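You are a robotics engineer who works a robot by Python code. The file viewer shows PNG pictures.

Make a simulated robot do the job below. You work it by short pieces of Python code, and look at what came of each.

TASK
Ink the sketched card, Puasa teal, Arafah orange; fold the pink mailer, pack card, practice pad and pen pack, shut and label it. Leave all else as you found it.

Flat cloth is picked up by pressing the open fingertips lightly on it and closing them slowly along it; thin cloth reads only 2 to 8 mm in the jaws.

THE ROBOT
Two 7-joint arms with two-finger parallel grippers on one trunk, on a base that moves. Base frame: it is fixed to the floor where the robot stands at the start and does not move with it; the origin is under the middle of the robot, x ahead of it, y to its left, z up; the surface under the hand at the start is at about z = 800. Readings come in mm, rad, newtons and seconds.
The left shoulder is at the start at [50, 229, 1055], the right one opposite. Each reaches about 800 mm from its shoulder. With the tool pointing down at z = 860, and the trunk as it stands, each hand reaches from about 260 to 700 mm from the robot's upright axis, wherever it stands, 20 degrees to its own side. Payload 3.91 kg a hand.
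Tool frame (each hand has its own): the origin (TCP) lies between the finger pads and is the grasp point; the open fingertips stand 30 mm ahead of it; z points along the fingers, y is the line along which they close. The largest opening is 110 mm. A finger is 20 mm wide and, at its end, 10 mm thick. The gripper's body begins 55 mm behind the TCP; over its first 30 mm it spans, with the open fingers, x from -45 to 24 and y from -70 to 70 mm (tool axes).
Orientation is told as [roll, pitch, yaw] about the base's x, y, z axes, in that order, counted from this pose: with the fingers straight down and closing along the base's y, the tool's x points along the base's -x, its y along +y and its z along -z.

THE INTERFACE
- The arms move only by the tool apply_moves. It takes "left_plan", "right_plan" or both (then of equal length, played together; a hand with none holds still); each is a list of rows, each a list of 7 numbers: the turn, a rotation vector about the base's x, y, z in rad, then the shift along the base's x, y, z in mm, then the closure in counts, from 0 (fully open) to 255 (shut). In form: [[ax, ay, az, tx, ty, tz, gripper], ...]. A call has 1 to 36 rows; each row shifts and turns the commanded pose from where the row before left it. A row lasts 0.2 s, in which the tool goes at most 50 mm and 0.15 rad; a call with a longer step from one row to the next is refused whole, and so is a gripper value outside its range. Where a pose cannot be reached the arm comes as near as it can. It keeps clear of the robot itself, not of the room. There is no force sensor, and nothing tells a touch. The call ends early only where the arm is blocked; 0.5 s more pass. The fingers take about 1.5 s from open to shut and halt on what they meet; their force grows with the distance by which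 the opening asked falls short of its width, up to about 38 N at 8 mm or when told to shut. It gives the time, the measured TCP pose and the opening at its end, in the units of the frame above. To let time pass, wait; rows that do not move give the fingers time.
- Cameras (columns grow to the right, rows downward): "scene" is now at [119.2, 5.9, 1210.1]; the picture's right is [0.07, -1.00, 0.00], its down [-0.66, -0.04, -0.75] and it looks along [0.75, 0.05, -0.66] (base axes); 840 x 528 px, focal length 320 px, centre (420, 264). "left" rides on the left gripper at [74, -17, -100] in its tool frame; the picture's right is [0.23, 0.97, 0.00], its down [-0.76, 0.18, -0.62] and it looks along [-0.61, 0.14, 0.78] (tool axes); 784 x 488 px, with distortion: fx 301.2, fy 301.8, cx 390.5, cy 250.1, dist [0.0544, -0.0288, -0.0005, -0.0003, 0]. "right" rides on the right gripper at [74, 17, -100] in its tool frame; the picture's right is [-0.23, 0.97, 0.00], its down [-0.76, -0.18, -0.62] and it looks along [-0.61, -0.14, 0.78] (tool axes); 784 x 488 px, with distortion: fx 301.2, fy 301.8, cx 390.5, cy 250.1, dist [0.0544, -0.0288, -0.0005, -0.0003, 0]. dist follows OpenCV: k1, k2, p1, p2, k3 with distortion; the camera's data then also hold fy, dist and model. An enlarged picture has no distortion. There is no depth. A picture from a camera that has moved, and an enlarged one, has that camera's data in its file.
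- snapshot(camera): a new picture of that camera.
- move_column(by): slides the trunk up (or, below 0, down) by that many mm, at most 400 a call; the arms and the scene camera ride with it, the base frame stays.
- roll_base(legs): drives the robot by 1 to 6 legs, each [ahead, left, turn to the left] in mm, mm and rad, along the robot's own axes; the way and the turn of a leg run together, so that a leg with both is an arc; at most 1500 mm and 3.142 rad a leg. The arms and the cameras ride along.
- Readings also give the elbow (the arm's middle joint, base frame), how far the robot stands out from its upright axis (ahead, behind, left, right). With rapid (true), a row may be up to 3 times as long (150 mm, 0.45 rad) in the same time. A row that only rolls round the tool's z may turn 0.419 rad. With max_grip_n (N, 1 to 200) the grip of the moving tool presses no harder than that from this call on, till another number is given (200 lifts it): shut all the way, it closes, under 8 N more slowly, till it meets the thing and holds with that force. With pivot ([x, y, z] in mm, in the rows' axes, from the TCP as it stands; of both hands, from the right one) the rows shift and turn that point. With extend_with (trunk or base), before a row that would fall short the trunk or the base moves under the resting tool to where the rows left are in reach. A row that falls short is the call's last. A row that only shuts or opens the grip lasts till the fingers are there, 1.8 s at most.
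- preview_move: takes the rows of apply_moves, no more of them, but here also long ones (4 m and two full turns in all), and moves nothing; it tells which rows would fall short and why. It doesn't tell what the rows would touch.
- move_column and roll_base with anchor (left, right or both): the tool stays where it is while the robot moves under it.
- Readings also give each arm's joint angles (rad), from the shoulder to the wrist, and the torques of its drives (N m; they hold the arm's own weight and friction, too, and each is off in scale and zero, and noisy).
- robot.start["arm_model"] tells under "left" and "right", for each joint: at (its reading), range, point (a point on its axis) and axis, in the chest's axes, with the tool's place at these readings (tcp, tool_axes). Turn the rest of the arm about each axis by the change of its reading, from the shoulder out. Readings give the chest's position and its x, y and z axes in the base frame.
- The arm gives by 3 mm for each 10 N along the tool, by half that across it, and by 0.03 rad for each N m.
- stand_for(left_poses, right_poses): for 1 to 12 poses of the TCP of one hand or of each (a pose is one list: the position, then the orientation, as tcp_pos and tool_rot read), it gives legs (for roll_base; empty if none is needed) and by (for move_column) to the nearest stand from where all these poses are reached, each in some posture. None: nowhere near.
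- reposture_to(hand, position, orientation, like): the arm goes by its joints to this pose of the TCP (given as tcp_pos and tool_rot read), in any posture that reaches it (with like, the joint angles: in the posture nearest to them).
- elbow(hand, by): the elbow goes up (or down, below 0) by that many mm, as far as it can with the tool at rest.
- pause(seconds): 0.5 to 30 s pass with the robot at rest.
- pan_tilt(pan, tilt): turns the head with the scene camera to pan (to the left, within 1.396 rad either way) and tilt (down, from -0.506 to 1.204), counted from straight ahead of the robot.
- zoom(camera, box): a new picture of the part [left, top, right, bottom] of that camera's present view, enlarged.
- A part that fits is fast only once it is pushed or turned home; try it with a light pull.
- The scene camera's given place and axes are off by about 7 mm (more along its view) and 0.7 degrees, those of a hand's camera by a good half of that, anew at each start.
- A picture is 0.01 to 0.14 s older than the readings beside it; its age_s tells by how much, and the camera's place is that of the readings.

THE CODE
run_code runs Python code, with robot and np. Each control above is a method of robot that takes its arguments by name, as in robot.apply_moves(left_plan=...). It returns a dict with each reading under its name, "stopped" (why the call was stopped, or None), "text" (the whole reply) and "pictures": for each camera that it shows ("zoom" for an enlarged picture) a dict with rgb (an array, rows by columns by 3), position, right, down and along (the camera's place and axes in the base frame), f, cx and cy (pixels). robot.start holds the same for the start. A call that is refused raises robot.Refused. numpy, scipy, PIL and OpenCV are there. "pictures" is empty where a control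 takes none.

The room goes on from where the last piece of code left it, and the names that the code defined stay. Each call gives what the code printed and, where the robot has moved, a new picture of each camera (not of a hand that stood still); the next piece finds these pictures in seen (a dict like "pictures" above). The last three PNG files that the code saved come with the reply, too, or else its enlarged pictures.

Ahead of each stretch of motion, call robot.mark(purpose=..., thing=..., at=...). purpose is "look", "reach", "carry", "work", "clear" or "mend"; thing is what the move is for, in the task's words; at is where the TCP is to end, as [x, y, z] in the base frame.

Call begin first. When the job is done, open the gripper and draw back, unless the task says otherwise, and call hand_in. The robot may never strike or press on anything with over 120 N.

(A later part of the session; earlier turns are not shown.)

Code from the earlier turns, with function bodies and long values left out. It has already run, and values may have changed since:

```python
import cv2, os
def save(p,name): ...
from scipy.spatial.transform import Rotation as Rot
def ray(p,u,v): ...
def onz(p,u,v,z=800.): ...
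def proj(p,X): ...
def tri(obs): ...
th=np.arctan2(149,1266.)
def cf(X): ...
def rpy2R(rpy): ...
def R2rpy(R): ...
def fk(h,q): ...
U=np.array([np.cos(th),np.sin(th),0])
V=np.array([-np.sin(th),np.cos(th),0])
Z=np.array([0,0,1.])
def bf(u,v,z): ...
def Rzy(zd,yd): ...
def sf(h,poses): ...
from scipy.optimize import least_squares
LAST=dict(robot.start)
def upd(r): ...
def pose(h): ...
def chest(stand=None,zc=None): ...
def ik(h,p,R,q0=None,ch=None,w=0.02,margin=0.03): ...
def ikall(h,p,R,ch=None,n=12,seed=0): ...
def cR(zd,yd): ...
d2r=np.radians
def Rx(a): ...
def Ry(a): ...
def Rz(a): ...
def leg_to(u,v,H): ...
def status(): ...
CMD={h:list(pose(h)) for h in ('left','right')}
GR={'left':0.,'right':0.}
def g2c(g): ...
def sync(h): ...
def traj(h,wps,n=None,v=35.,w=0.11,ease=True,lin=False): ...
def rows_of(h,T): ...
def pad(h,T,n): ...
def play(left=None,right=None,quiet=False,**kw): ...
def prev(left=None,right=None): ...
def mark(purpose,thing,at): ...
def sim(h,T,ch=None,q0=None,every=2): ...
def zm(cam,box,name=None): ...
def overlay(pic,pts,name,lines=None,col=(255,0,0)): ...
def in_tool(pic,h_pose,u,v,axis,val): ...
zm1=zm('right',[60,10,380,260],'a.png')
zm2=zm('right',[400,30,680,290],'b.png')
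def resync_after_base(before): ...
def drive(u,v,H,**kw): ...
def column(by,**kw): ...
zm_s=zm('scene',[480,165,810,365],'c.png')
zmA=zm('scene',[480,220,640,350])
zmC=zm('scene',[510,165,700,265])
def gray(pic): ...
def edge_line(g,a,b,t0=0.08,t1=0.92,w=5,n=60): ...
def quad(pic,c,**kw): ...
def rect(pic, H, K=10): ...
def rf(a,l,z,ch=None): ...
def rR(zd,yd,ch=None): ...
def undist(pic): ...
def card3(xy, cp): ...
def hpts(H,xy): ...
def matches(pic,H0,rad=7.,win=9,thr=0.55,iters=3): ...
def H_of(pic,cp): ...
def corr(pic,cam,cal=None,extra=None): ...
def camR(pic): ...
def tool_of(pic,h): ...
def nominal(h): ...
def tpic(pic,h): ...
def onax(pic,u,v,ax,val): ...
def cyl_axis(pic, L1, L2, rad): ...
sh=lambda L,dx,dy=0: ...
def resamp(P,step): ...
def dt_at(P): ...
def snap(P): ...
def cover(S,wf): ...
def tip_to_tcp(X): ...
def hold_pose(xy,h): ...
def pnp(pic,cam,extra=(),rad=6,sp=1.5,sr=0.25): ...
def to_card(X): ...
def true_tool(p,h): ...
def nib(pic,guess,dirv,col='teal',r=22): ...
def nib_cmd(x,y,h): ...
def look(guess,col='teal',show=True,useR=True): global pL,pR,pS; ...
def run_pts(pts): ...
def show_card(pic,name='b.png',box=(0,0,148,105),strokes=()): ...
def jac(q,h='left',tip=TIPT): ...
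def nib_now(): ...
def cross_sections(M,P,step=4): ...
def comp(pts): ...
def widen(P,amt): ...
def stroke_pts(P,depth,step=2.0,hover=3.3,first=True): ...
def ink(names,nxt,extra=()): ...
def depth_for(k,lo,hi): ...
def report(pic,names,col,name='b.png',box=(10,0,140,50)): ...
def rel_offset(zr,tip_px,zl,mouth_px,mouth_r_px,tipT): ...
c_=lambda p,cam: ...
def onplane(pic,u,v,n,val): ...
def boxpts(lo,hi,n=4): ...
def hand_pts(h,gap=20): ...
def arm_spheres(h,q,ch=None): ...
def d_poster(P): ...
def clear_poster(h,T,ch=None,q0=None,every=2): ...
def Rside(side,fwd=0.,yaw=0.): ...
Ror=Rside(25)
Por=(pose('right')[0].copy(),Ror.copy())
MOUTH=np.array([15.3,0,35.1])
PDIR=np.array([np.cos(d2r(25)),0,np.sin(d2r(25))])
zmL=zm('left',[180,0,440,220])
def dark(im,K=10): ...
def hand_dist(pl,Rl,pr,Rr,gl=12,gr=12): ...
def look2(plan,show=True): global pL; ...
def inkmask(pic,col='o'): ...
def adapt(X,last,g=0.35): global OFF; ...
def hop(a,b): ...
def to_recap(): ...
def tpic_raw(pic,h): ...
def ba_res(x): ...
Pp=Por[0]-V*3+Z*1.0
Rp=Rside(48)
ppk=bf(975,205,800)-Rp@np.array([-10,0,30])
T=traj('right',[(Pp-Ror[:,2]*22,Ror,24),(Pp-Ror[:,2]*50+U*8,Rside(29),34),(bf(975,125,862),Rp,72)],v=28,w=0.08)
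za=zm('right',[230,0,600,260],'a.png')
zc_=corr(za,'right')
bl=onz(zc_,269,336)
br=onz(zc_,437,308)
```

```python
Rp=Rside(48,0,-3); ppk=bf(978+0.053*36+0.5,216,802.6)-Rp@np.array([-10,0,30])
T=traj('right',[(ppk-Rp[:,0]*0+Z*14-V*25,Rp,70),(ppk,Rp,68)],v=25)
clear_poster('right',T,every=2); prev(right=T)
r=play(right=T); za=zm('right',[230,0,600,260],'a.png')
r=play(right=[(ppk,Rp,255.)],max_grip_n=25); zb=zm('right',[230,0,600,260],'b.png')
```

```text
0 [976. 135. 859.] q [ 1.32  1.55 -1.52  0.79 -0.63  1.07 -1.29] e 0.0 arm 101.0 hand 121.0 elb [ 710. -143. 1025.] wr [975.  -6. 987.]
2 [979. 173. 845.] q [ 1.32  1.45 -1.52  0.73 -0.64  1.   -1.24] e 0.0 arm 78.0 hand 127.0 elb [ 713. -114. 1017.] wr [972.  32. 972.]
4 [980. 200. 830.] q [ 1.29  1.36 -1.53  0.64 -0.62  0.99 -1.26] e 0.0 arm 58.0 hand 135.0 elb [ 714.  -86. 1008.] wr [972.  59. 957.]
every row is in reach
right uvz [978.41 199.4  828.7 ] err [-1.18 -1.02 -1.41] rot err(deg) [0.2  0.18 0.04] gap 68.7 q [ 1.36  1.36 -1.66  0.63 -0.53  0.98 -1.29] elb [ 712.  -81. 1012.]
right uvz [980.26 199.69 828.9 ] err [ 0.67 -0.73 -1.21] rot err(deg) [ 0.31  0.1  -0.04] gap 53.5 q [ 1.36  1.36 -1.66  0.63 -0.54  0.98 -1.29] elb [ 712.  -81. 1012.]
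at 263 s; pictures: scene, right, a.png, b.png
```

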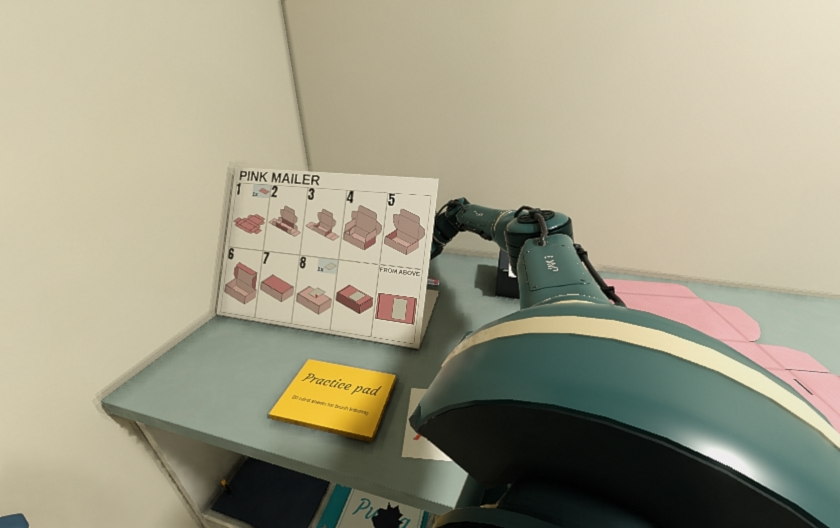

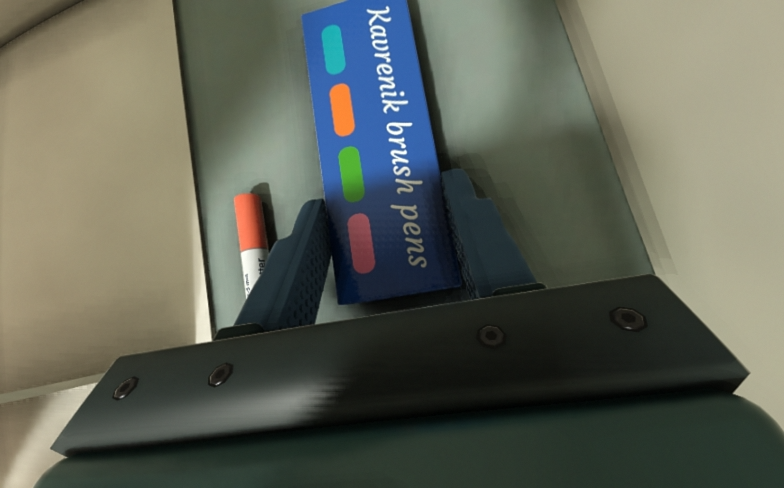

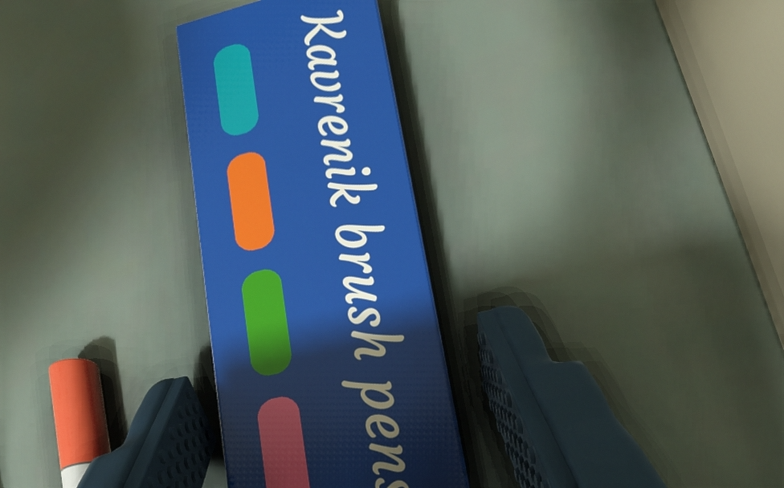

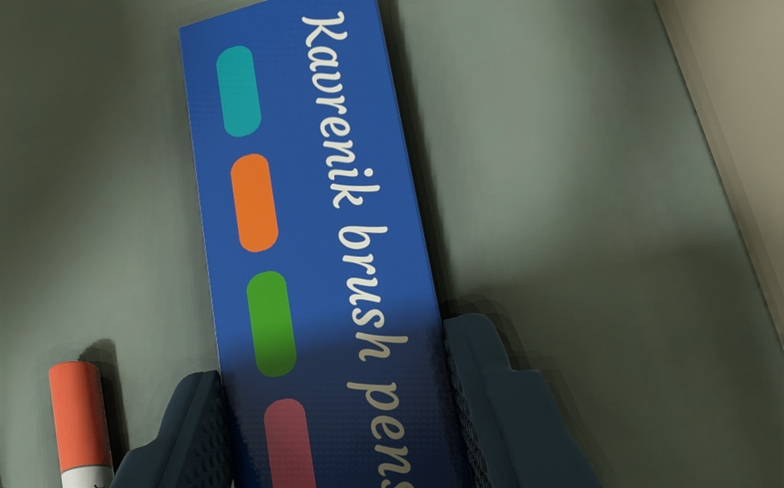

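```python
zc_=corr(zb,'right'); print('pack far corner',cf(onz(zc_,180,28,815)))
PACK_T=(pose('right')[0].copy(),Rp.copy())
def ortho(pic,u0,u1,v0,v1,z=803.,k=2.,fr=None):
    vv,uu=np.meshgrid(np.arange(v1,v0,-1/k),np.arange(u1,u0,-1/k))
    P=(uu.ravel()[:,None]*U+vv.ravel()[:,None]*V+Z*z) if fr is None else fr(uu.ravel(),vv.ravel(),z)
    uv=proj(pic,P).reshape(*uu.shape,2).astype(np.float32)
    return cv2.remap(pic['rgb'],uv[...,0],uv[...,1],cv2.INTER_CUBIC)
im=ortho(corr(zm_s,'scene'),540,1080,-680,-120,803,2.)
for u in range(550,1080,50): cv2.line(im,(0,int((1080-u)*2)),(12,int((1080-u)*2)),(0,0,0),1); cv2.putText(im,str(u),(14,int((1080-u)*2)+4),0,0.45,(0,0,0),1)
for v in range(-650,-120,50): cv2.line(im,(int((-120-v)*2),0),(int((-120-v)*2),12),(0,0,0),1); cv2.putText(im,str(v),(int((-120-v)*2)-18,26),0,0.45,(0,0,0),1)
save(im,'a.png'); save(zmA,'b.png'); save(zmC,'c.png')
```

```text
pack far corner [960.11 331.61 815.  ]
at 263 s; pictures: a.png, b.png, c.png
```

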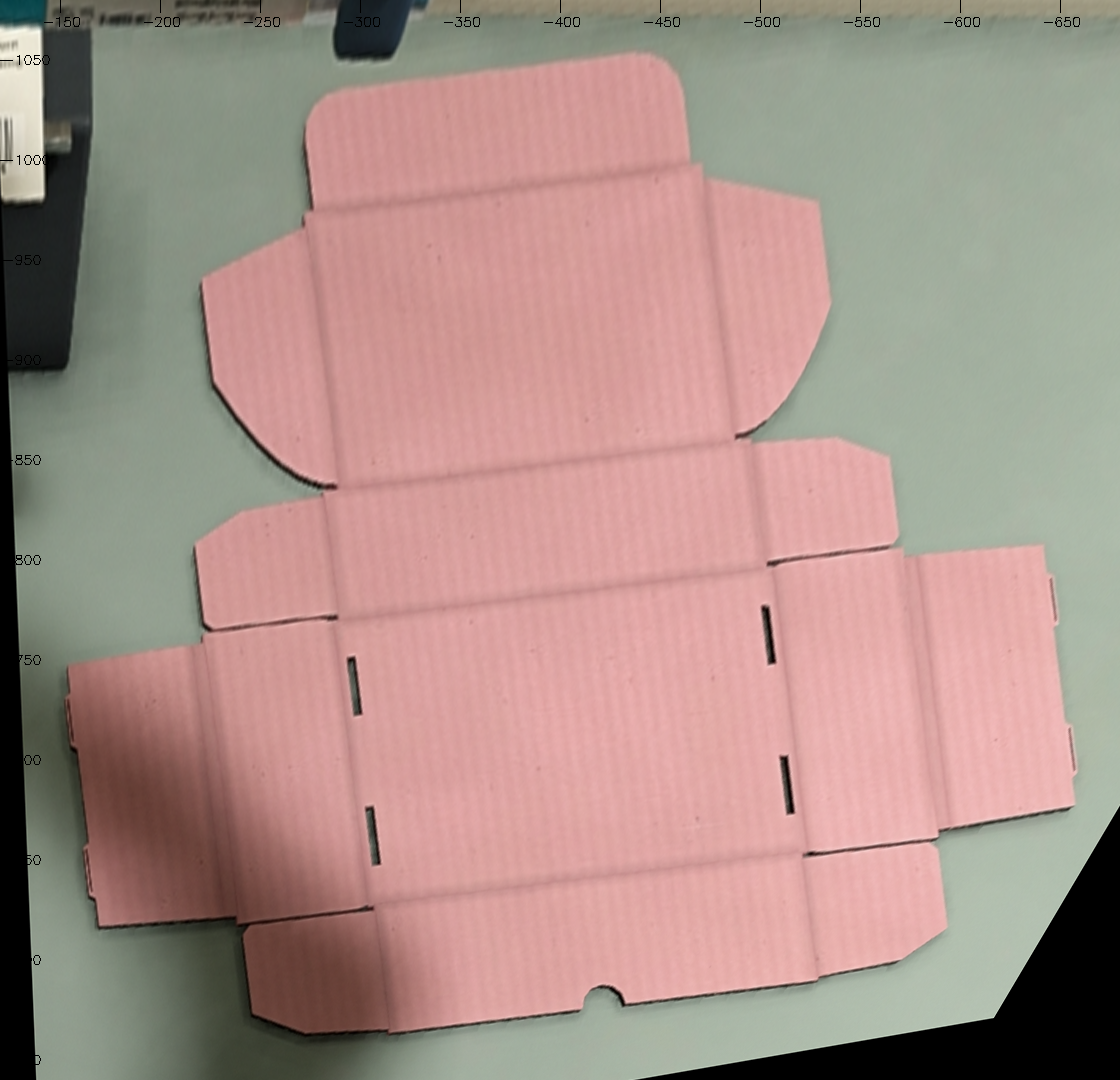

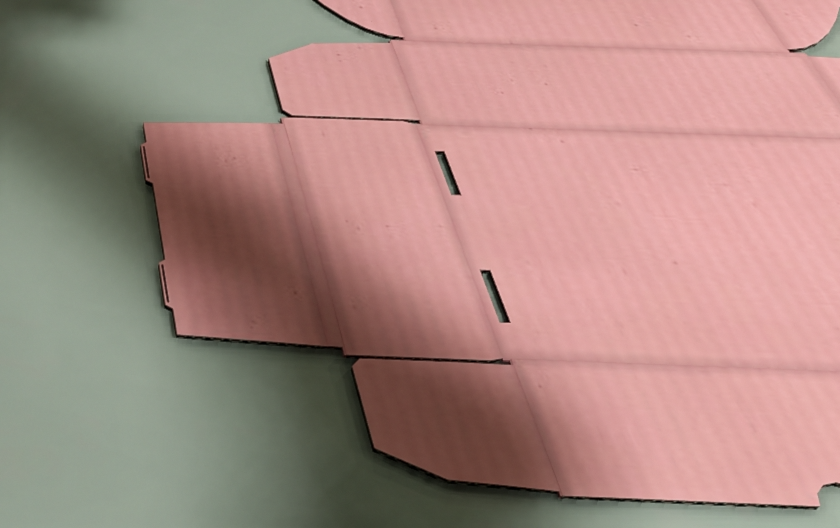

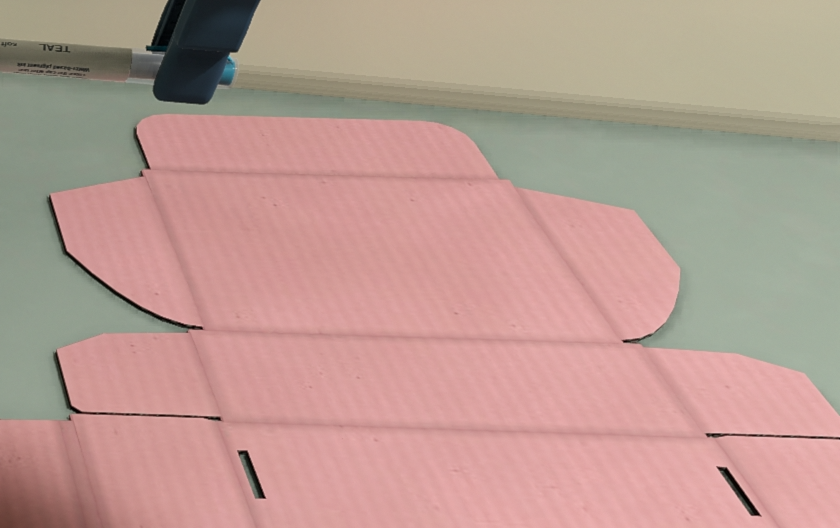

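```python
S_=corr(zm_s,'scene'); A_=corr(zmA,'scene'); C_=corr(zmC,'scene'); L_=corr(zmL,'left'); R1=corr(zm1,'right'); R2=corr(zm2,'right')
F={'slotL near-near':[(A_,502,322),(L_,410,172)],
'inner near-left':[(A_,177,335),(L_,581,241),(R1,127,219)],
'inner far-left':[(A_,145,123),(L_,527,445),(R1,492,43)],
'bridge near-left':[(A_,344,355),(L_,496,179),(R1,283,397)],
'ear FL corner':[(A_,352,368),(L_,497,166),(R1,181,451)],
'ear FL corner2':[(A_,375,449),(L_,511,82)],
'ear FL corner3':[(A_,448,479),(L_,484,39)],
'ear BL corner':[(A_,270,57),(R2,109,143)],
'dust L top':[(C_,52,194),(R2,420,54)],
'dust L bot':[(C_,68,251),(R2,303,107)],
'lid L top':[(C_,143,170),(R2,474,160)],
'lid L root':[(C_,203,327),(R2,204,283)],
'inner far-right':[(S_,672,248),(L_,157,172)],
'bridge near-right':[(S_,700,392),(L_,182,8)],
'floor near-right':[(S_,595,389),(L_,228,32)],
'floor near-left':[(A_,510,362),(L_,420,137)],
'floor far-left':[(A_,419,121),(L_,396,359)]}
for k,o in F.items():
    X,er=tri(o); print(k,cf(X),er)
```

```text
slotL near-near [ 647.63 -307.2   803.97] [0.91, 0.91]
inner near-left [ 618.26 -170.26  801.35] [0.43, 1.15, 0.92]
inner far-left [ 748.62 -154.79  801.6 ] [0.12, 0.65, 0.63]
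bridge near-left [ 620.11 -240.08  800.62] [0.63, 1.22, 0.74]
ear FL corner [ 599.4  -232.83  822.97] [3.67, 10.1, 7.86]
ear FL corner2 [ 572.88 -246.58  803.05] [0.16, 0.16]
ear FL corner3 [ 563.57 -272.88  802.85] [0.15, 0.15]
ear BL corner [ 810.05 -217.79  801.99] [0.66, 0.66]
dust L top [ 942.79 -221.93  801.14] [0.49, 0.49]
dust L bot [ 891.83 -227.63  800.87] [0.5, 0.5]
lid L top [ 974.33 -273.06  801.71] [0.28, 0.28]
lid L root [ 839.53 -289.43  801.19] [0.24, 0.24]
inner far-right [ 812.06 -646.66  799.86] [0.49, 0.49]
bridge near-right [ 664.15 -591.98  800.54] [0.16, 0.16]
floor near-right [ 654.33 -523.82  801.68] [0.18, 0.18]
floor near-left [ 627.48 -307.57  801.58] [0.32, 0.32]
floor far-left [ 773.14 -289.07  801.89] [0.09, 0.09]
at 263 s; pictures: none, as the robot has not moved
```

```python
p0=CMD['right'][0].copy()
T=traj('right',[(p0+Z*14-V*4,None,None),(p0+Z*42-V*70-U*8,None,None),(bf(890,15,905),None,None)],v=28)
far=lambda p,R: p+R@(Rp.T@(bf(960,335,815)-PACK_T[0]))
clear_poster('right',T,every=2); print([cf(far(p,R)).round() for p,R,g in T]); prev(right=T)
mark('carry','pen pack',T[-1][0]); r=play(right=T)
```

```text
0 [980. 197. 843.] q [ 1.42  1.38 -1.66  0.67 -0.61  0.99 -1.24] e 0.0 arm 60.0 hand 128.0 elb [ 714.  -91. 1017.] wr [972.  56. 970.]
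2 [974. 153. 866.] q [ 1.47  1.55 -1.63  0.84 -0.7   1.01 -1.19] e 0.0 arm 83.0 hand 113.0 elb [ 710. -141. 1027.] wr [967.  12. 993.]
4 [965. 105. 881.] q [ 1.49  1.7  -1.6   0.98 -0.75  1.04 -1.17] e 0.0 arm 97.0 hand 107.0 elb [ 699. -187. 1032.] wr [ 958.  -36. 1008.]
6 [939.  63. 894.] q [ 1.48  1.88 -1.56  1.19 -0.78  1.04 -1.12] e 0.0 arm 113.0 hand 99.0 elb [ 677. -236. 1037.] wr [ 932.  -78. 1021.]
8 [901.  24. 903.] q [ 1.47  2.07 -1.54  1.41 -0.8   1.03 -1.08] e 0.0 arm 135.0 hand 80.0 elb [ 645. -285. 1044.] wr [ 894. -117. 1030.]
9 [890.  15. 905.] q [ 1.47  2.11 -1.54  1.47 -0.8   1.02 -1.08] e 0.0 arm 143.0 hand 79.0 elb [ 635. -296. 1046.] wr [ 883. -126. 1032.]
[array([959., 332., 829.]), array([957., 315., 842.]), array([954., 288., 852.]), array([951., 263., 859.]), array([945., 240., 867.]), array([934., 219., 874.]), array([919., 199., 880.]), array([901., 179., 885.]), array([881., 160., 889.]), array([870., 150., 891.])]
every row is in reach
right uvz [890.83  17.29 905.9 ] err [0.83 2.29 0.9 ] rot err(deg) [ 0.2   0.18 -0.07] gap 53.5 q [ 1.45  2.11 -1.54  1.46 -0.78  1.01 -1.09] elb [ 633. -294. 1050.]
at 265 s; pictures: scene, right
```

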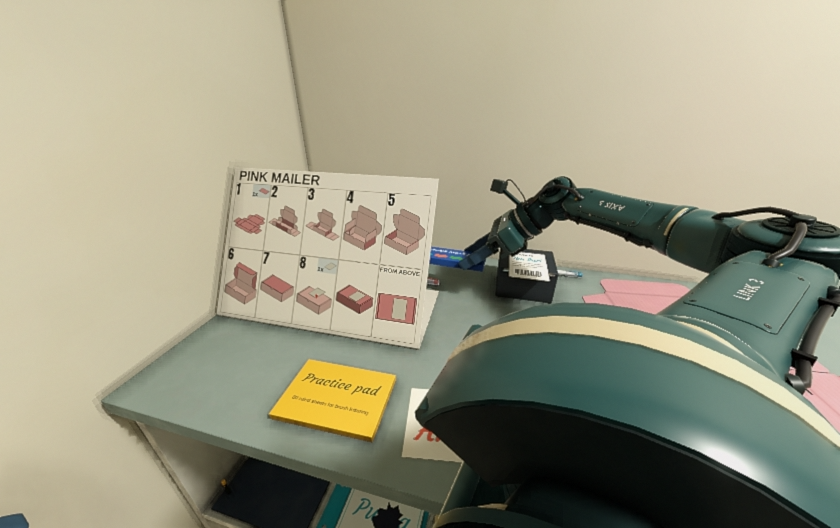

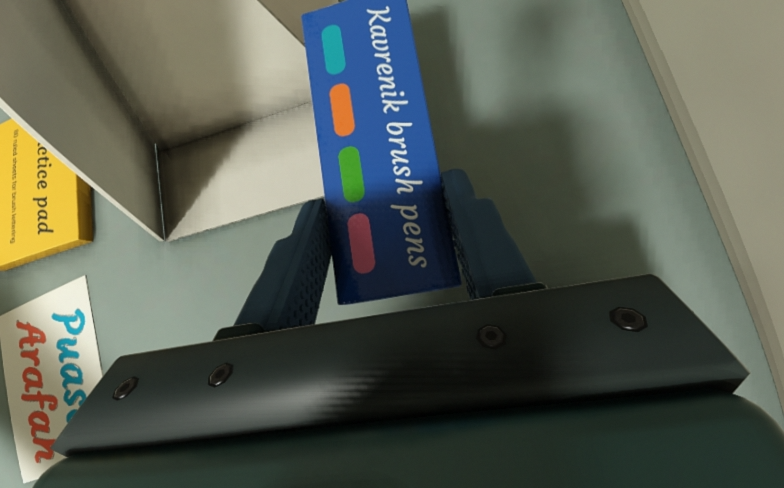

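```python
mark('carry','pen pack',bf(670,-800,830))
column(85)
sv=list(LAST['robot x, y, heading']); l1=leg_to(112,-250,75.4); l1[2]=0.
P=bf(112,-250,0); LAST['robot x, y, heading']=[P[0],P[1],sv[2]]; l2=leg_to(110,-406,0); LAST['robot x, y, heading']=sv
print(l1,l2); r=upd(robot.roll_base(legs=[l1,l2])); print(r['stopped'])
upd(robot.pan_tilt(pan=0.0,tilt=0.8)); sync('left'); sync('right'); status(); print(LAST['stands out'])
```

```text
[-180.3423686371953, 10.485250711396086, 0.0] [-104.33868196960266, -131.4977769121305, -1.3158454259189607]
None
t 273.5 stop None stand [ 117.64 -401.8 ] 1.4 chest z 1117.7
left uvz [ 552.43 -406.86  971.4 ] z [ 0.02 -0.65 -0.76] y [-0.02  0.76 -0.65] gap 39.9 q [ 1.2   0.54 -1.11  1.84  1.58 -1.23  1.18] elb [ 420.93  -28.7  1027.4 ]
right uvz [  402.31 -1074.09   992.7 ] z [ 0.73  0.16 -0.67] y [ 0.22 -0.98 -0.  ] gap 53.5 q [ 1.46  2.12 -1.54  1.46 -0.78  1.01 -1.09] elb [  34.19 -914.06 1132.2 ]
[481.0, 295.0, 440.0, 754.0]
at 273 s; pictures: scene, right, left
```

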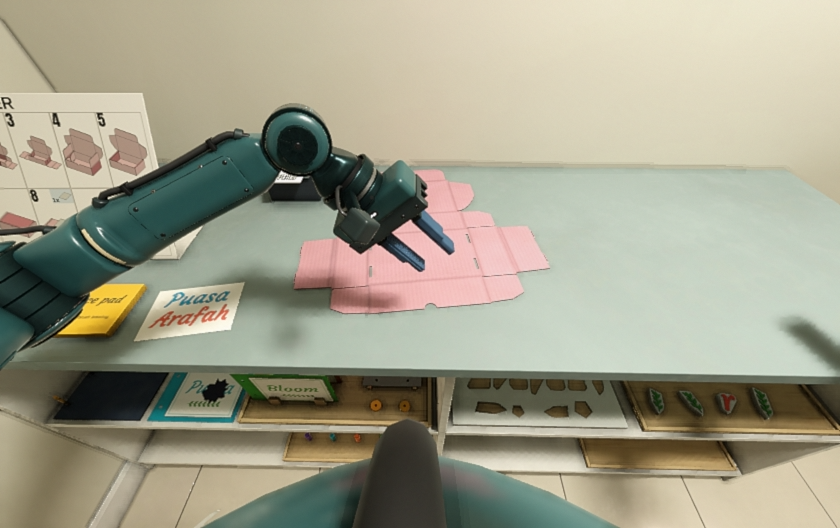

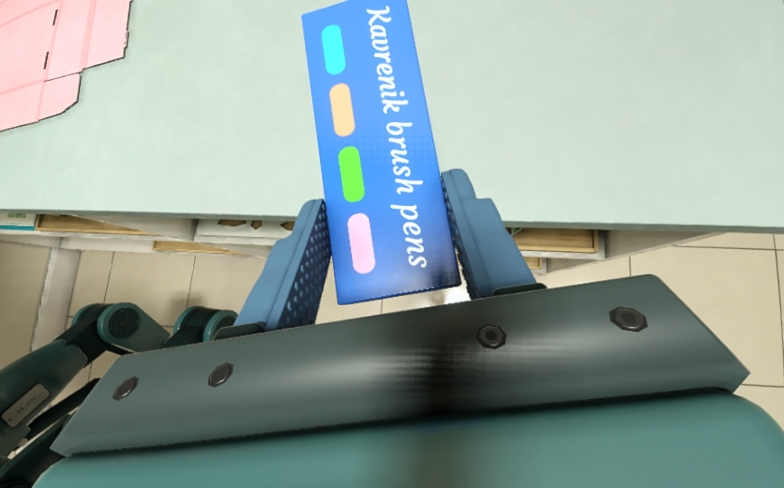

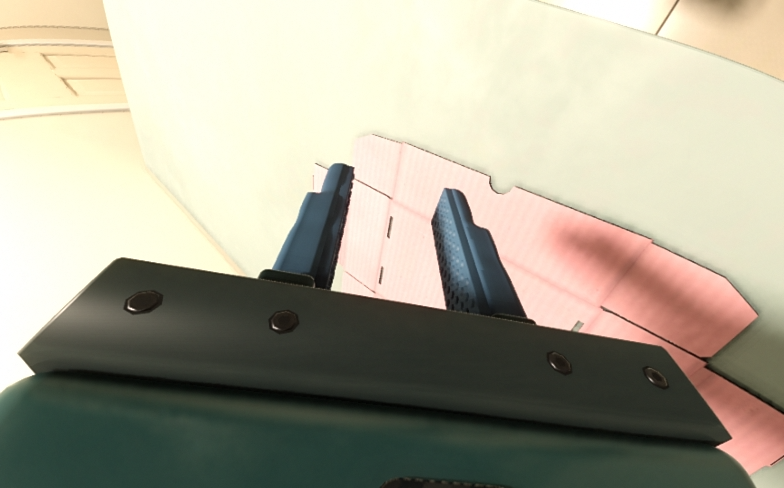

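```python
Rp2=Rside(48,0,-90); Pd=bf(590,-815,829.6)
T=traj('right',[(bf(540,-880,920),Rp2,None),(Pd+Z*25,Rp2,None),(Pd+Z*4,Rp2,None)],v=40)+[(Pd,Rp2,255.)]
sim('right',T,every=4); prev(right=T); mark('carry','pen pack',Pd); r=play(right=T)
def mframe(c,yaw):
    X=np.array([np.sin(yaw+th),-np.cos(yaw+th),0]); Y=np.array([np.cos(yaw+th),np.sin(yaw+th),0]); o=bf(c[0],c[1],0)
    return o,X,Y
MF=mframe((714.5,-406.7),d2r(7.1))
def morth(pic,x0=-260,x1=260,y0=-150,y1=345,z=801.7,k=2.,F=None,grid=True):
    o,X,Y=F or MF
    xx,yy=np.meshgrid(np.arange(x0,x1,1/k),np.arange(y1,y0,-1/k))
    uv=proj(pic,o+xx.ravel()[:,None]*X+yy.ravel()[:,None]*Y+Z*z).reshape(*xx.shape,2).astype(np.float32)
    im=cv2.remap(pic['rgb'],uv[...,0],uv[...,1],cv2.INTER_CUBIC)
    if grid:
        for x in range(int(np.ceil(x0/20))*20,int(x1),20):
            for y in range(int(np.ceil(y0/20))*20,int(y1),20):
                cv2.circle(im,(int((x-x0)*k),int((y1-y)*k)),2 if (x%100==0 and y%100==0) else 1,(0,0,255),-1)
    return im
save(morth(corr(zm_s,'scene'),k=2.5),'a.png')
```

```text
0 [  414. -1058.   991.] q [ 1.44  2.13 -1.53  1.55 -0.81  0.95 -1.02] e 0.0 0.0 elb [  32. -910. 1138.] wr [  275. -1086.  1118.]
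4 [ 498. -937.  952.] q [ 1.06  2.03 -1.39  1.99 -1.3   0.39 -0.22] e 0.0 0.0 elb [  75. -922. 1180.] wr [ 357. -947. 1079.]
8 [ 581. -827.  881.] q [ 1.12  1.62 -1.52  2.06 -2.47  0.56  1.  ] e 0.0 0.0 elb [ 185. -944. 1116.] wr [ 440. -827. 1008.]
11 [ 590. -815.  830.] q [ 1.04  1.5  -1.57  1.98 -2.74  0.53  1.23] e 0.0 0.0 elb [ 214. -940. 1097.] wr [ 449. -815.  957.]
every row is in reach
right uvz [ 589.55 -814.39  829.  ] err [-0.45  0.61 -0.6 ] rot err(deg) [ 0.12 -0.3   0.33] gap 53.5 q [ 0.9   1.49 -1.43  1.97 -2.75  0.52  1.23] elb [ 214. -938. 1096.]
at 276 s; pictures: scene, right, a.png
```

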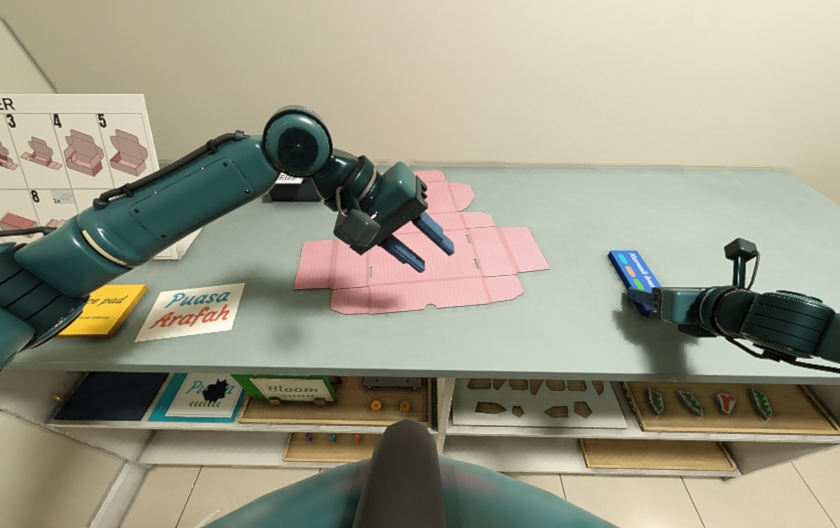

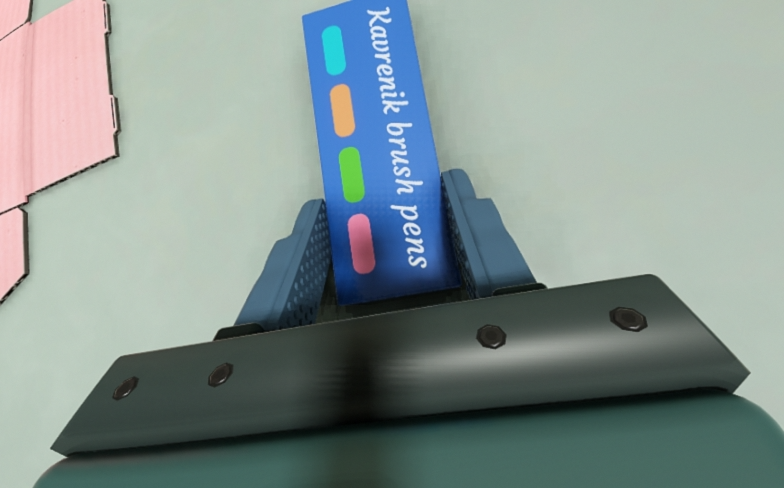

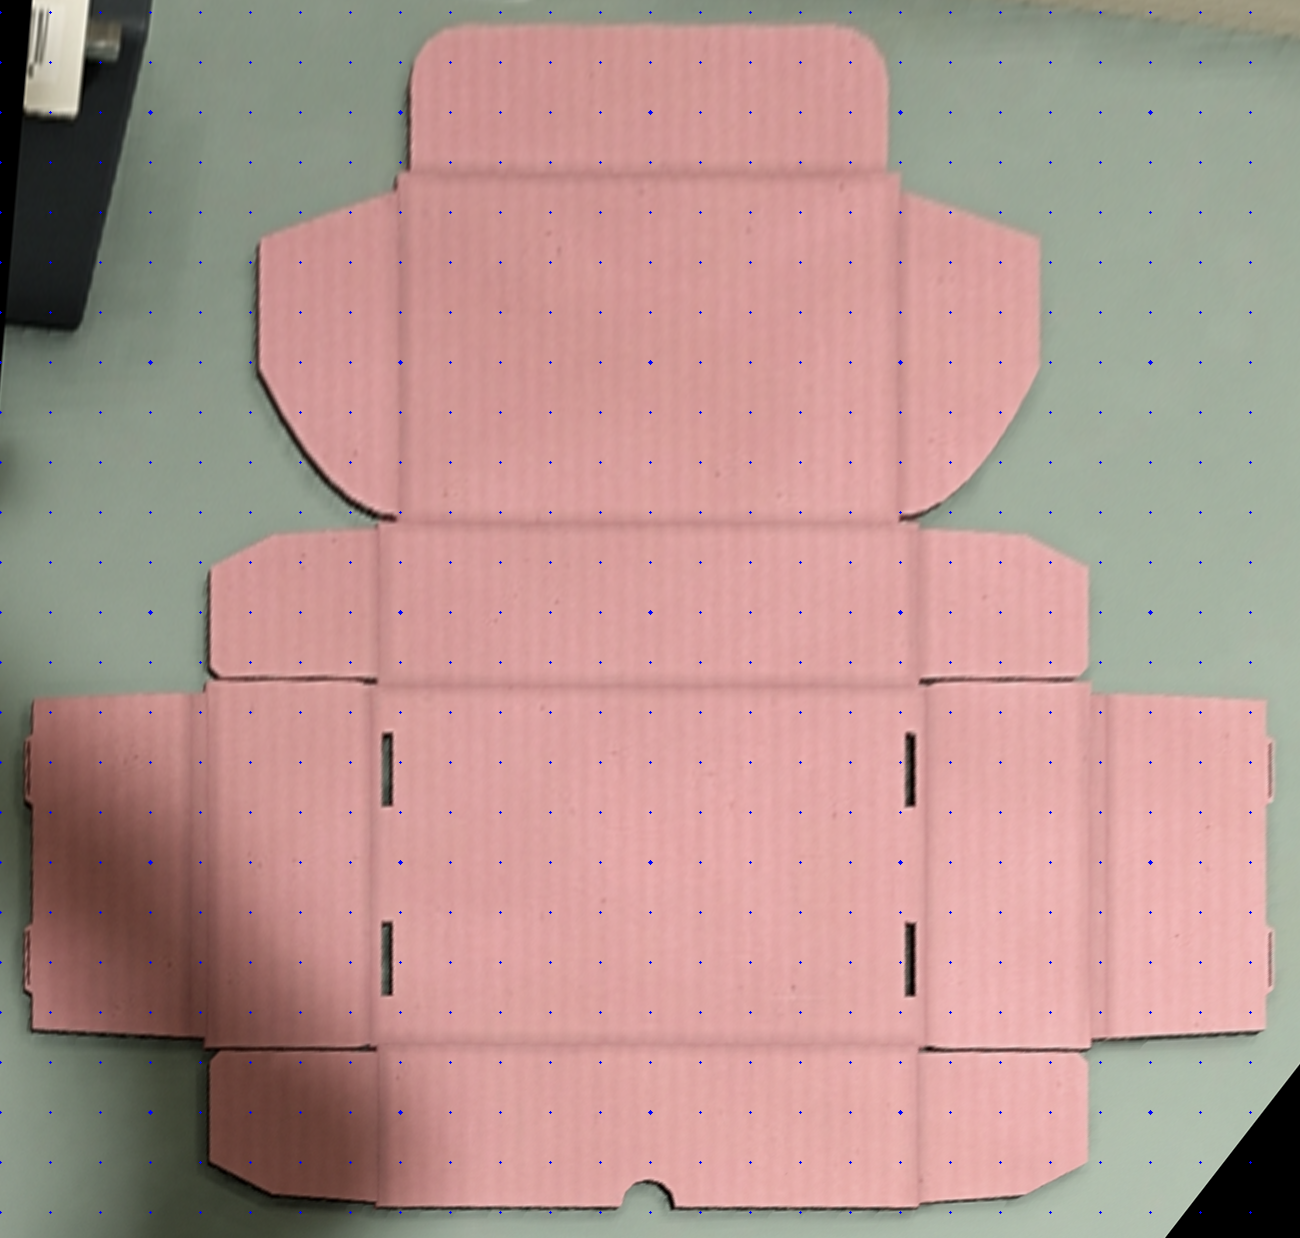

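```python
MF0=mframe((714.5,-406.7),d2r(7.1)); MF0=(MF0[0]-0.4*MF0[1]-1.0*MF0[2],MF0[1],MF0[2]); MF=MF0
def mp(x,y,z,F=None):
    o,X,Y=F or MF; return o+X*x+Y*y+Z*(800+z)
def md(x,y,z,F=None):
    o,X,Y=F or MF; return X*x+Y*y+Z*z
def mc(P,F=None):
    o,X,Y=F or MF; d=np.array(P)-o; return np.array([d@X,d@Y,P[2]-800])
def mR(zd,xd,F=None):
    z=md(*zd,F);z/=np.linalg.norm(z);x=md(*xd,F);x=x-z*(x@z);x/=np.linalg.norm(x); return np.stack([x,np.cross(z,x),z],1)
sn,cs_=lambda a:np.sin(d2r(a)),lambda a:np.cos(d2r(a))
s15=corr(seen['scene'],'scene'); print('edge',cf(onz(s15,100,362)),cf(onz(s15,420,369)),cf(onz(s15,750,376)))
print('blank check',mc(onz(s15,296,289,801.7)),mc(onz(s15,550,268,801.7)))
mark('clear','pen pack',Pd+Z*60); r=play(right=[(Pd,Rp2,g2c(76))],quiet=True)
RLd=mR((0,sn(16),-cs_(16)),(0,-1,0)); PLd=mp(-48,25,1.7)-RLd@np.array([10,0,30])
RRe=mR((0,0,-1),(0,1,0),mframe((565,-402),0))
TL=traj('left',[(PLd+Z*45,RLd,70),(PLd+Z*8,RLd,70)],n=13)
TR=traj('right',[(Pd+Z*35-U*8,Rp2,76),(bf(640,-690,930),RRe,80)],n=13)
sim('left',TL,every=4); sim('right',TR,every=3); prev(left=TL,right=TR)
```

```text
edge [470.14  87.14 800.  ] [ 465.59 -404.58  800.  ] [ 461.38 -898.54  800.  ]
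blank check [-243.2   -65.58    1.7 ] [245.9  -64.94   1.7 ]
0 [ 568. -402.  971.] q [ 1.22  0.52 -1.13  1.78  1.57 -1.25  1.15] e 0.0 0.0 elb [ 422.  -32. 1032.] wr [ 562. -283. 1119.]
4 [ 672. -373.  951.] q [ 1.37  0.36 -1.24  1.35  1.45 -1.38  0.99] e 0.0 0.0 elb [ 451.  -78. 1067.] wr [ 645. -300. 1124.]
8 [ 727. -358.  906.] q [ 1.42  0.19 -1.4   1.06  1.26 -1.38  0.94] e 0.0 0.0 elb [ 465. -130. 1077.] wr [ 682. -337. 1089.]
12 [ 734. -356.  841.] q [ 1.35  0.1  -1.51  0.94  1.14 -1.32  0.98] e 0.0 0.0 elb [ 464. -157. 1055.] wr [ 682. -362. 1024.]
0 [ 586. -815.  844.] q [ 0.92  1.53 -1.42  2.01 -2.69  0.54  1.18] e 0.0 0.0 elb [ 207. -942. 1103.] wr [ 445. -815.  971.]
3 [ 583. -810.  887.] q [ 1.03  1.54 -1.32  2.04 -2.19  0.78  0.78] e 0.0 0.0 elb [ 205. -942. 1111.] wr [ 464. -810. 1035.]
6 [ 590. -784.  911.] q [ 1.16  1.39 -1.24  1.96 -1.92  1.17  0.64] e 0.0 0.0 elb [ 249. -933. 1097.] wr [ 510. -784. 1084.]
9 [ 610. -740.  926.] q [ 1.28  1.14 -1.24  1.78 -1.79  1.51  0.64] e 0.0 0.0 elb [ 322. -903. 1085.] wr [ 573. -740. 1112.]
12 [ 640. -690.  930.] q [ 1.4   0.87 -1.32  1.51 -1.69  1.68  0.64] e 0.0 0.0 elb [ 389. -853. 1089.] wr [ 640. -690. 1120.]
every row is in reach
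at 277 s; pictures: scene, right
```

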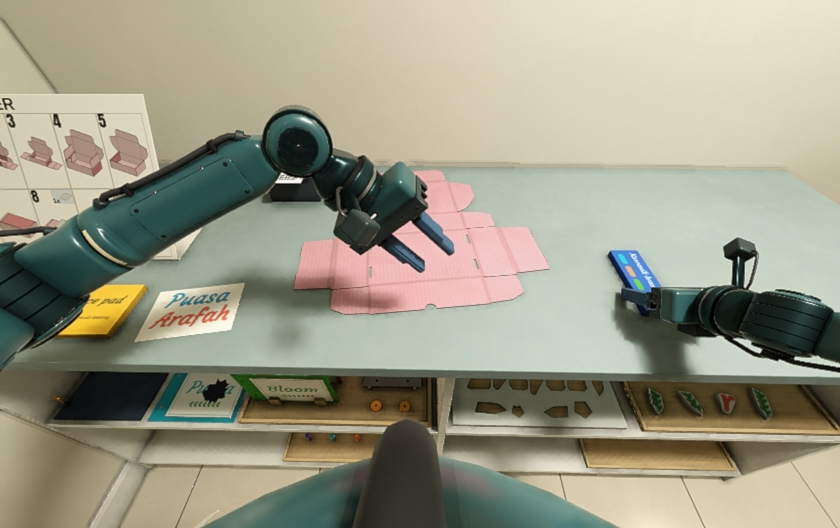

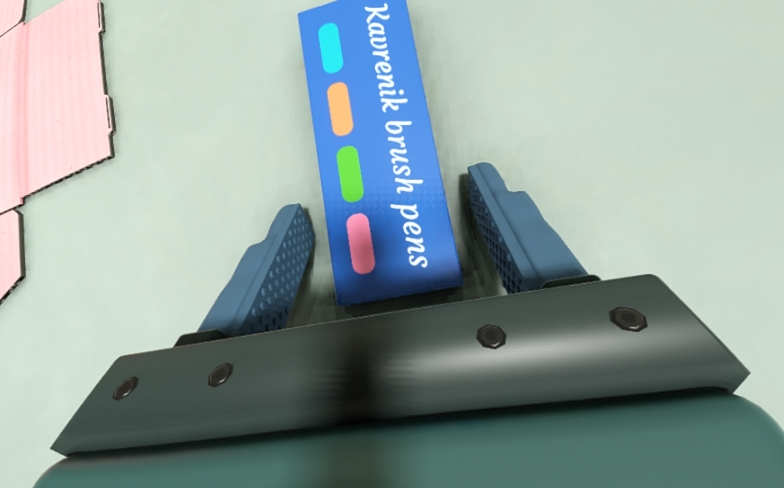

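```python
mark('reach','pink mailer',PLd); r=play(left=TL,right=TR)
MF1=mframe((565,-402),d2r(0.5))
def carry_frame(p,R,F0,F1,t):
    o0,X0,Y0=F0;o1,X1,Y1=F1; a=np.arctan2(np.cross(X0,X1)[2],X0@X1)*t; D=Rot.from_rotvec(Z*a).as_matrix()
    return o0+(o1-o0)*t+D@(p-o0),D@R
pp=PLd-Z*2.5
T=[(PLd+Z*2,RLd,GR['left']),(pp,RLd,GR['left'])]+[(*carry_frame(pp,RLd,MF0,MF1,t),GR['left']) for t in (0.03,0.1,0.22,0.36,0.5,0.64,0.78,0.9,0.97,1)]
mark('work','pink mailer',T[-1][0]); r=play(left=T)
zs=zm('scene',[250,190,600,400],'a.png')
```

```text
left uvz [ 732.98 -353.7   842.8 ] err [-0.69  1.84  1.51] rot err(deg) [ 0.12 -0.09  0.14] gap 69.9 q [ 1.35  0.11 -1.49  0.96  1.13 -1.33  0.99] elb [ 463. -153. 1051.]
right uvz [ 640.56 -690.71  928.  ] err [ 0.56 -0.71 -2.  ] rot err(deg) [0.29 0.11 0.02] gap 79.4 q [ 1.34  0.85 -1.22  1.5  -1.73  1.73  0.63] elb [ 388. -851. 1072.]
left uvz [ 591.71 -353.69  834.4 ] err [0.79 0.08 3.61] rot err(deg) [ 0.   -0.39  0.18] gap 69.8 q [ 1.3   0.39 -1.57  1.72  1.03 -1.44  1.35] elb [ 442.  -71. 1041.]
at 283 s; pictures: scene, right, left, a.png
```

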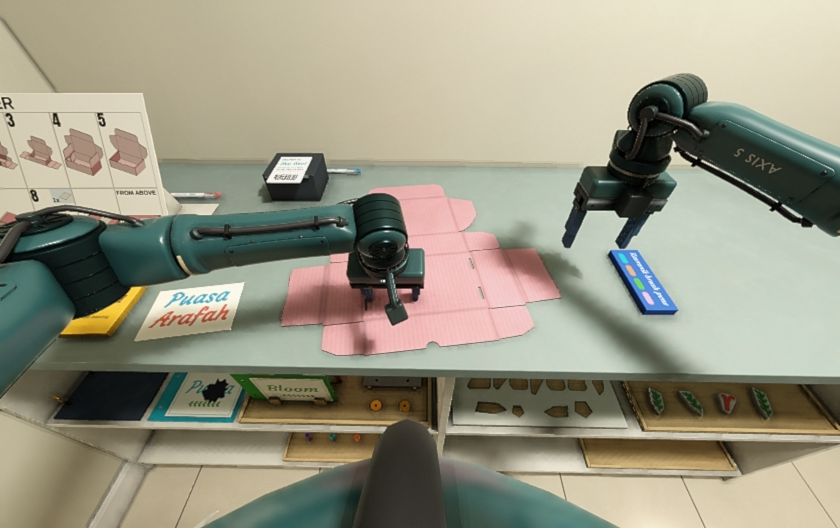

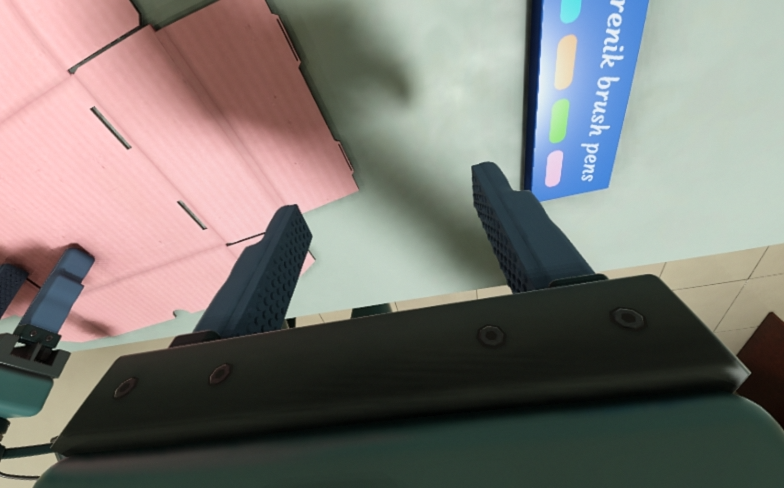

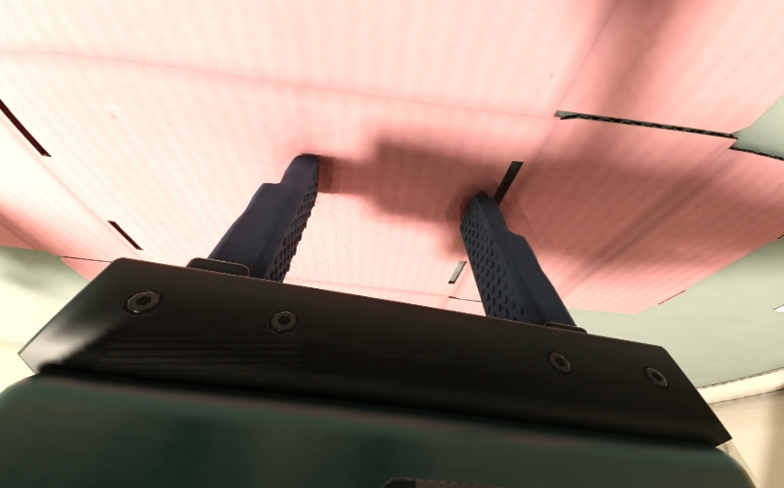

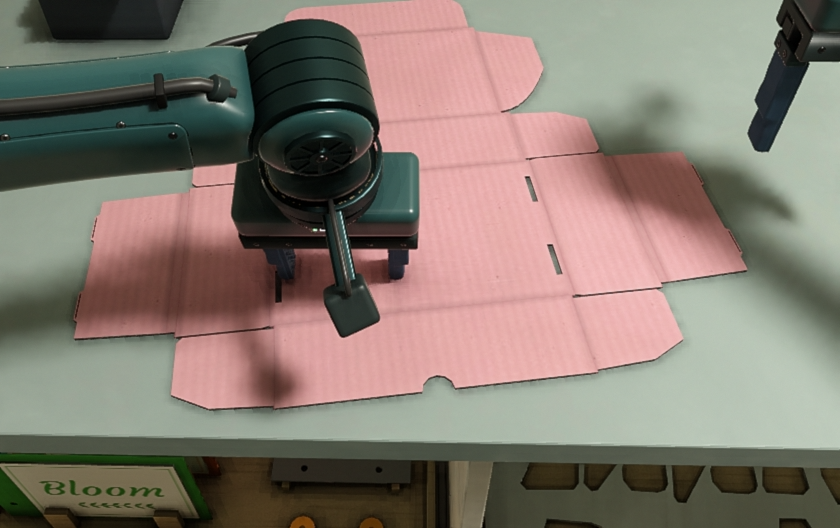

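```python
def fit_frame(obs):
    """obs: (pic, (u,v), (x,y,z) in the mailer's frame)"""
    def f(x):
        F=mframe(x[:2],x[2]); return np.concatenate([(proj(p,mp(*m,F))[0]-uv) for p,uv,m in obs])
    s=least_squares(f,[cf(MF[0])[0],cf(MF[0])[1],np.arctan2(MF[2]@V,MF[2]@U)]); print('centre',s.x[:2],'yaw',round(np.degrees(s.x[2]),2),'res',s.fun.round(1))
    return mframe(s.x[:2],s.x[2])
z_=corr(zs,'scene')
MF=fit_frame([(z_,(76,338),(-246.6,-66,1.7)),(z_,(103,202),(-246.6,66,1.7)),(z_,(746,270),(246.6,-66,1.7)),(z_,(686,152),(246.6,66,1.7)),(z_,(273,407),(-108,-136.8,1.7)),(z_,(598,372),(108,-136.8,1.7))])
print(mc(pose('left')[0]))
```

```text
centre [ 636.38 -406.33] yaw 7.74 res [-2.4 -0.8 -0.4 -1.3  3.1  0.1 -2.  -0.4  1.4  0.4 -0.1  0. ]
[-58.18 -37.16  34.4 ]
at 283 s; pictures: none, as the robot has not moved
```

```python
RLv=mR((0,0,-1),(0,-1,0)); RRv=mR((0,0,-1),(0,1,0))
hl=lambda y,z,F=None: mp(-215-40,y,z+30,F); hr=lambda y,z,F=None: mp(215+45,y,z+30,F)
pl=CMD['left'][0]
TL=traj('left',[(pl+Z*25,RLd,70),(hl(80,35),RLv,70),(hl(86,6),RLv,70)],n=10)
TR=traj('right',[(hr(86,35),RRv,80),(hr(86,6),RRv,80)],n=10)
print(cf(TL[-1][0]),cf(TR[-1][0])); prev(left=TL,right=TR)
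mark('reach','pink mailer',TL[-1][0]); r=play(left=TL,right=TR)
```

```text
[ 687.24 -142.07  836.  ] [ 756.62 -652.37  836.  ]
every row is in reach
left uvz [ 686.32 -141.89  837.1 ] err [-0.92  0.17  1.1 ] rot err(deg) [ 0.02 -0.11 -0.24] gap 69.9 q [ 1.32  0.6  -1.42  1.15  1.38 -1.49  0.64] elb [ 415.  -10. 1052.]
right uvz [ 755.42 -653.28  833.8 ] err [-1.2 -0.9 -2.2] rot err(deg) [0.32 0.22 0.02] gap 79.4 q [ 1.34  0.35 -1.33  0.61 -1.82  1.49  0.13] elb [ 462. -712. 1053.]
at 286 s; pictures: scene, right, left
```

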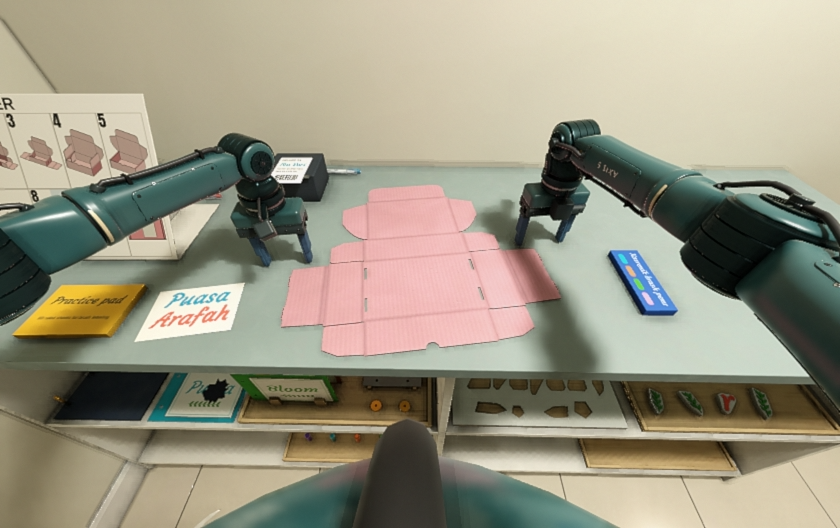

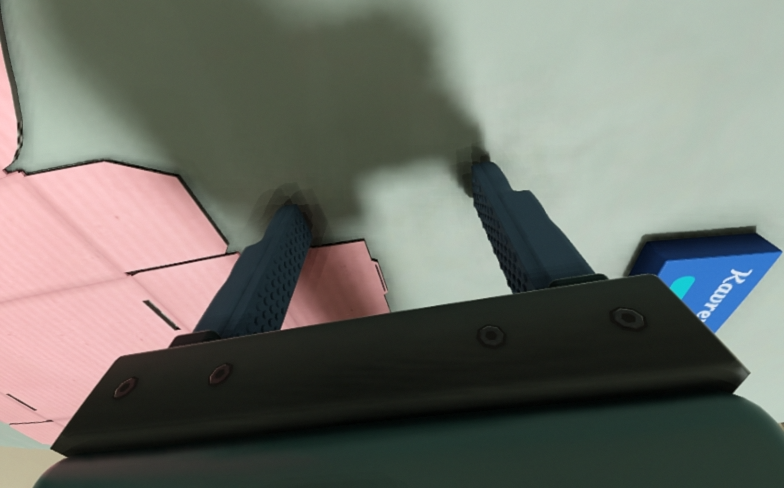

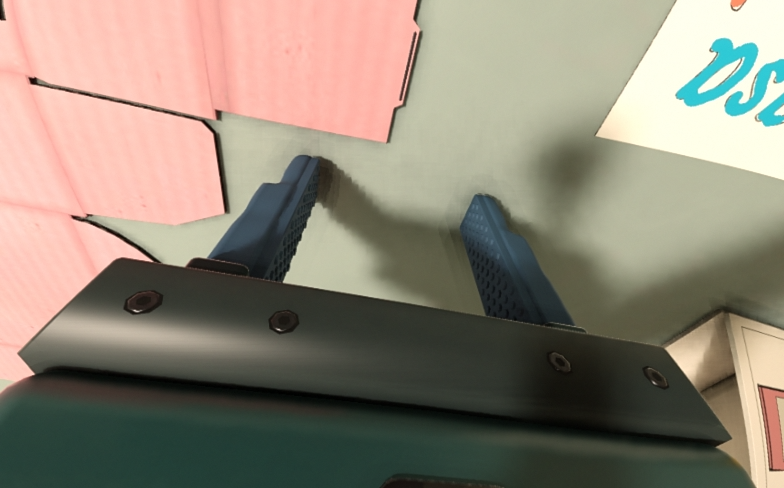

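```python
def rebias(h,d): CMD[h][0]=CMD[h][0]+bf(*d)
rebias('left',(-0.8,1.0,1.3)); rebias('right',(-0.3,-0.8,-2.1))
MF1=mframe((556,-402),d2r(1.0))
RLv=mR((-sn(0.5),0,-1),(0,-1,0)); RRv=mR((sn(0.5),0,-1),(0,1,0))
ts=(0.05,0.16,0.32,0.5,0.68,0.84,0.95,1)
pl=hl(77.5,-0.3); pr=hr(77.5,-0.3)
TL=[(hl(85,1),RLv,GR['left']),(hl(83,-0.3),RLv,GR['left']),(pl,RLv,GR['left'])]+[(*carry_frame(pl,RLv,MF,MF1,t),GR['left']) for t in ts]
TR=[(hr(85,1),RRv,GR['right']),(hr(83,-0.3),RRv,GR['right']),(pr,RRv,GR['right'])]+[(*carry_frame(pr,RRv,MF,MF1,t),GR['right']) for t in ts]
print(cf(RLv@np.array([0,40,30])),cf(RLv@np.array([0,-40,30])),cf(RRv@np.array([0,45,30])),cf(RRv@np.array([0,-45,30])))
mark('work','pink mailer',TR[-1][0]); r=play(left=TL,right=TR)
zs=zm('scene',[250,200,600,420],'a.png')
```

```text
[ -5.42  39.89 -29.65] [  5.35 -39.37 -30.35] [  6.1  -44.85 -29.61] [ -6.03  44.33 -30.39]
left uvz [ 629.57 -144.98  829.8 ] err [0.53 0.7  0.1 ] rot err(deg) [0.02 0.   0.08] gap 69.8 q [ 1.29  0.76 -1.46  1.47  1.37 -1.48  0.71] elb [ 387.   25. 1051.]
right uvz [ 638.29 -660.33  831.2 ] err [0.27 0.27 1.5 ] rot err(deg) [-0.13  0.23 -0.  ] gap 79.4 q [ 1.2   0.78 -1.32  1.47 -1.83  1.54  0.67] elb [ 395. -832. 1035.]
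at 288 s; pictures: scene, right, left, a.png
```

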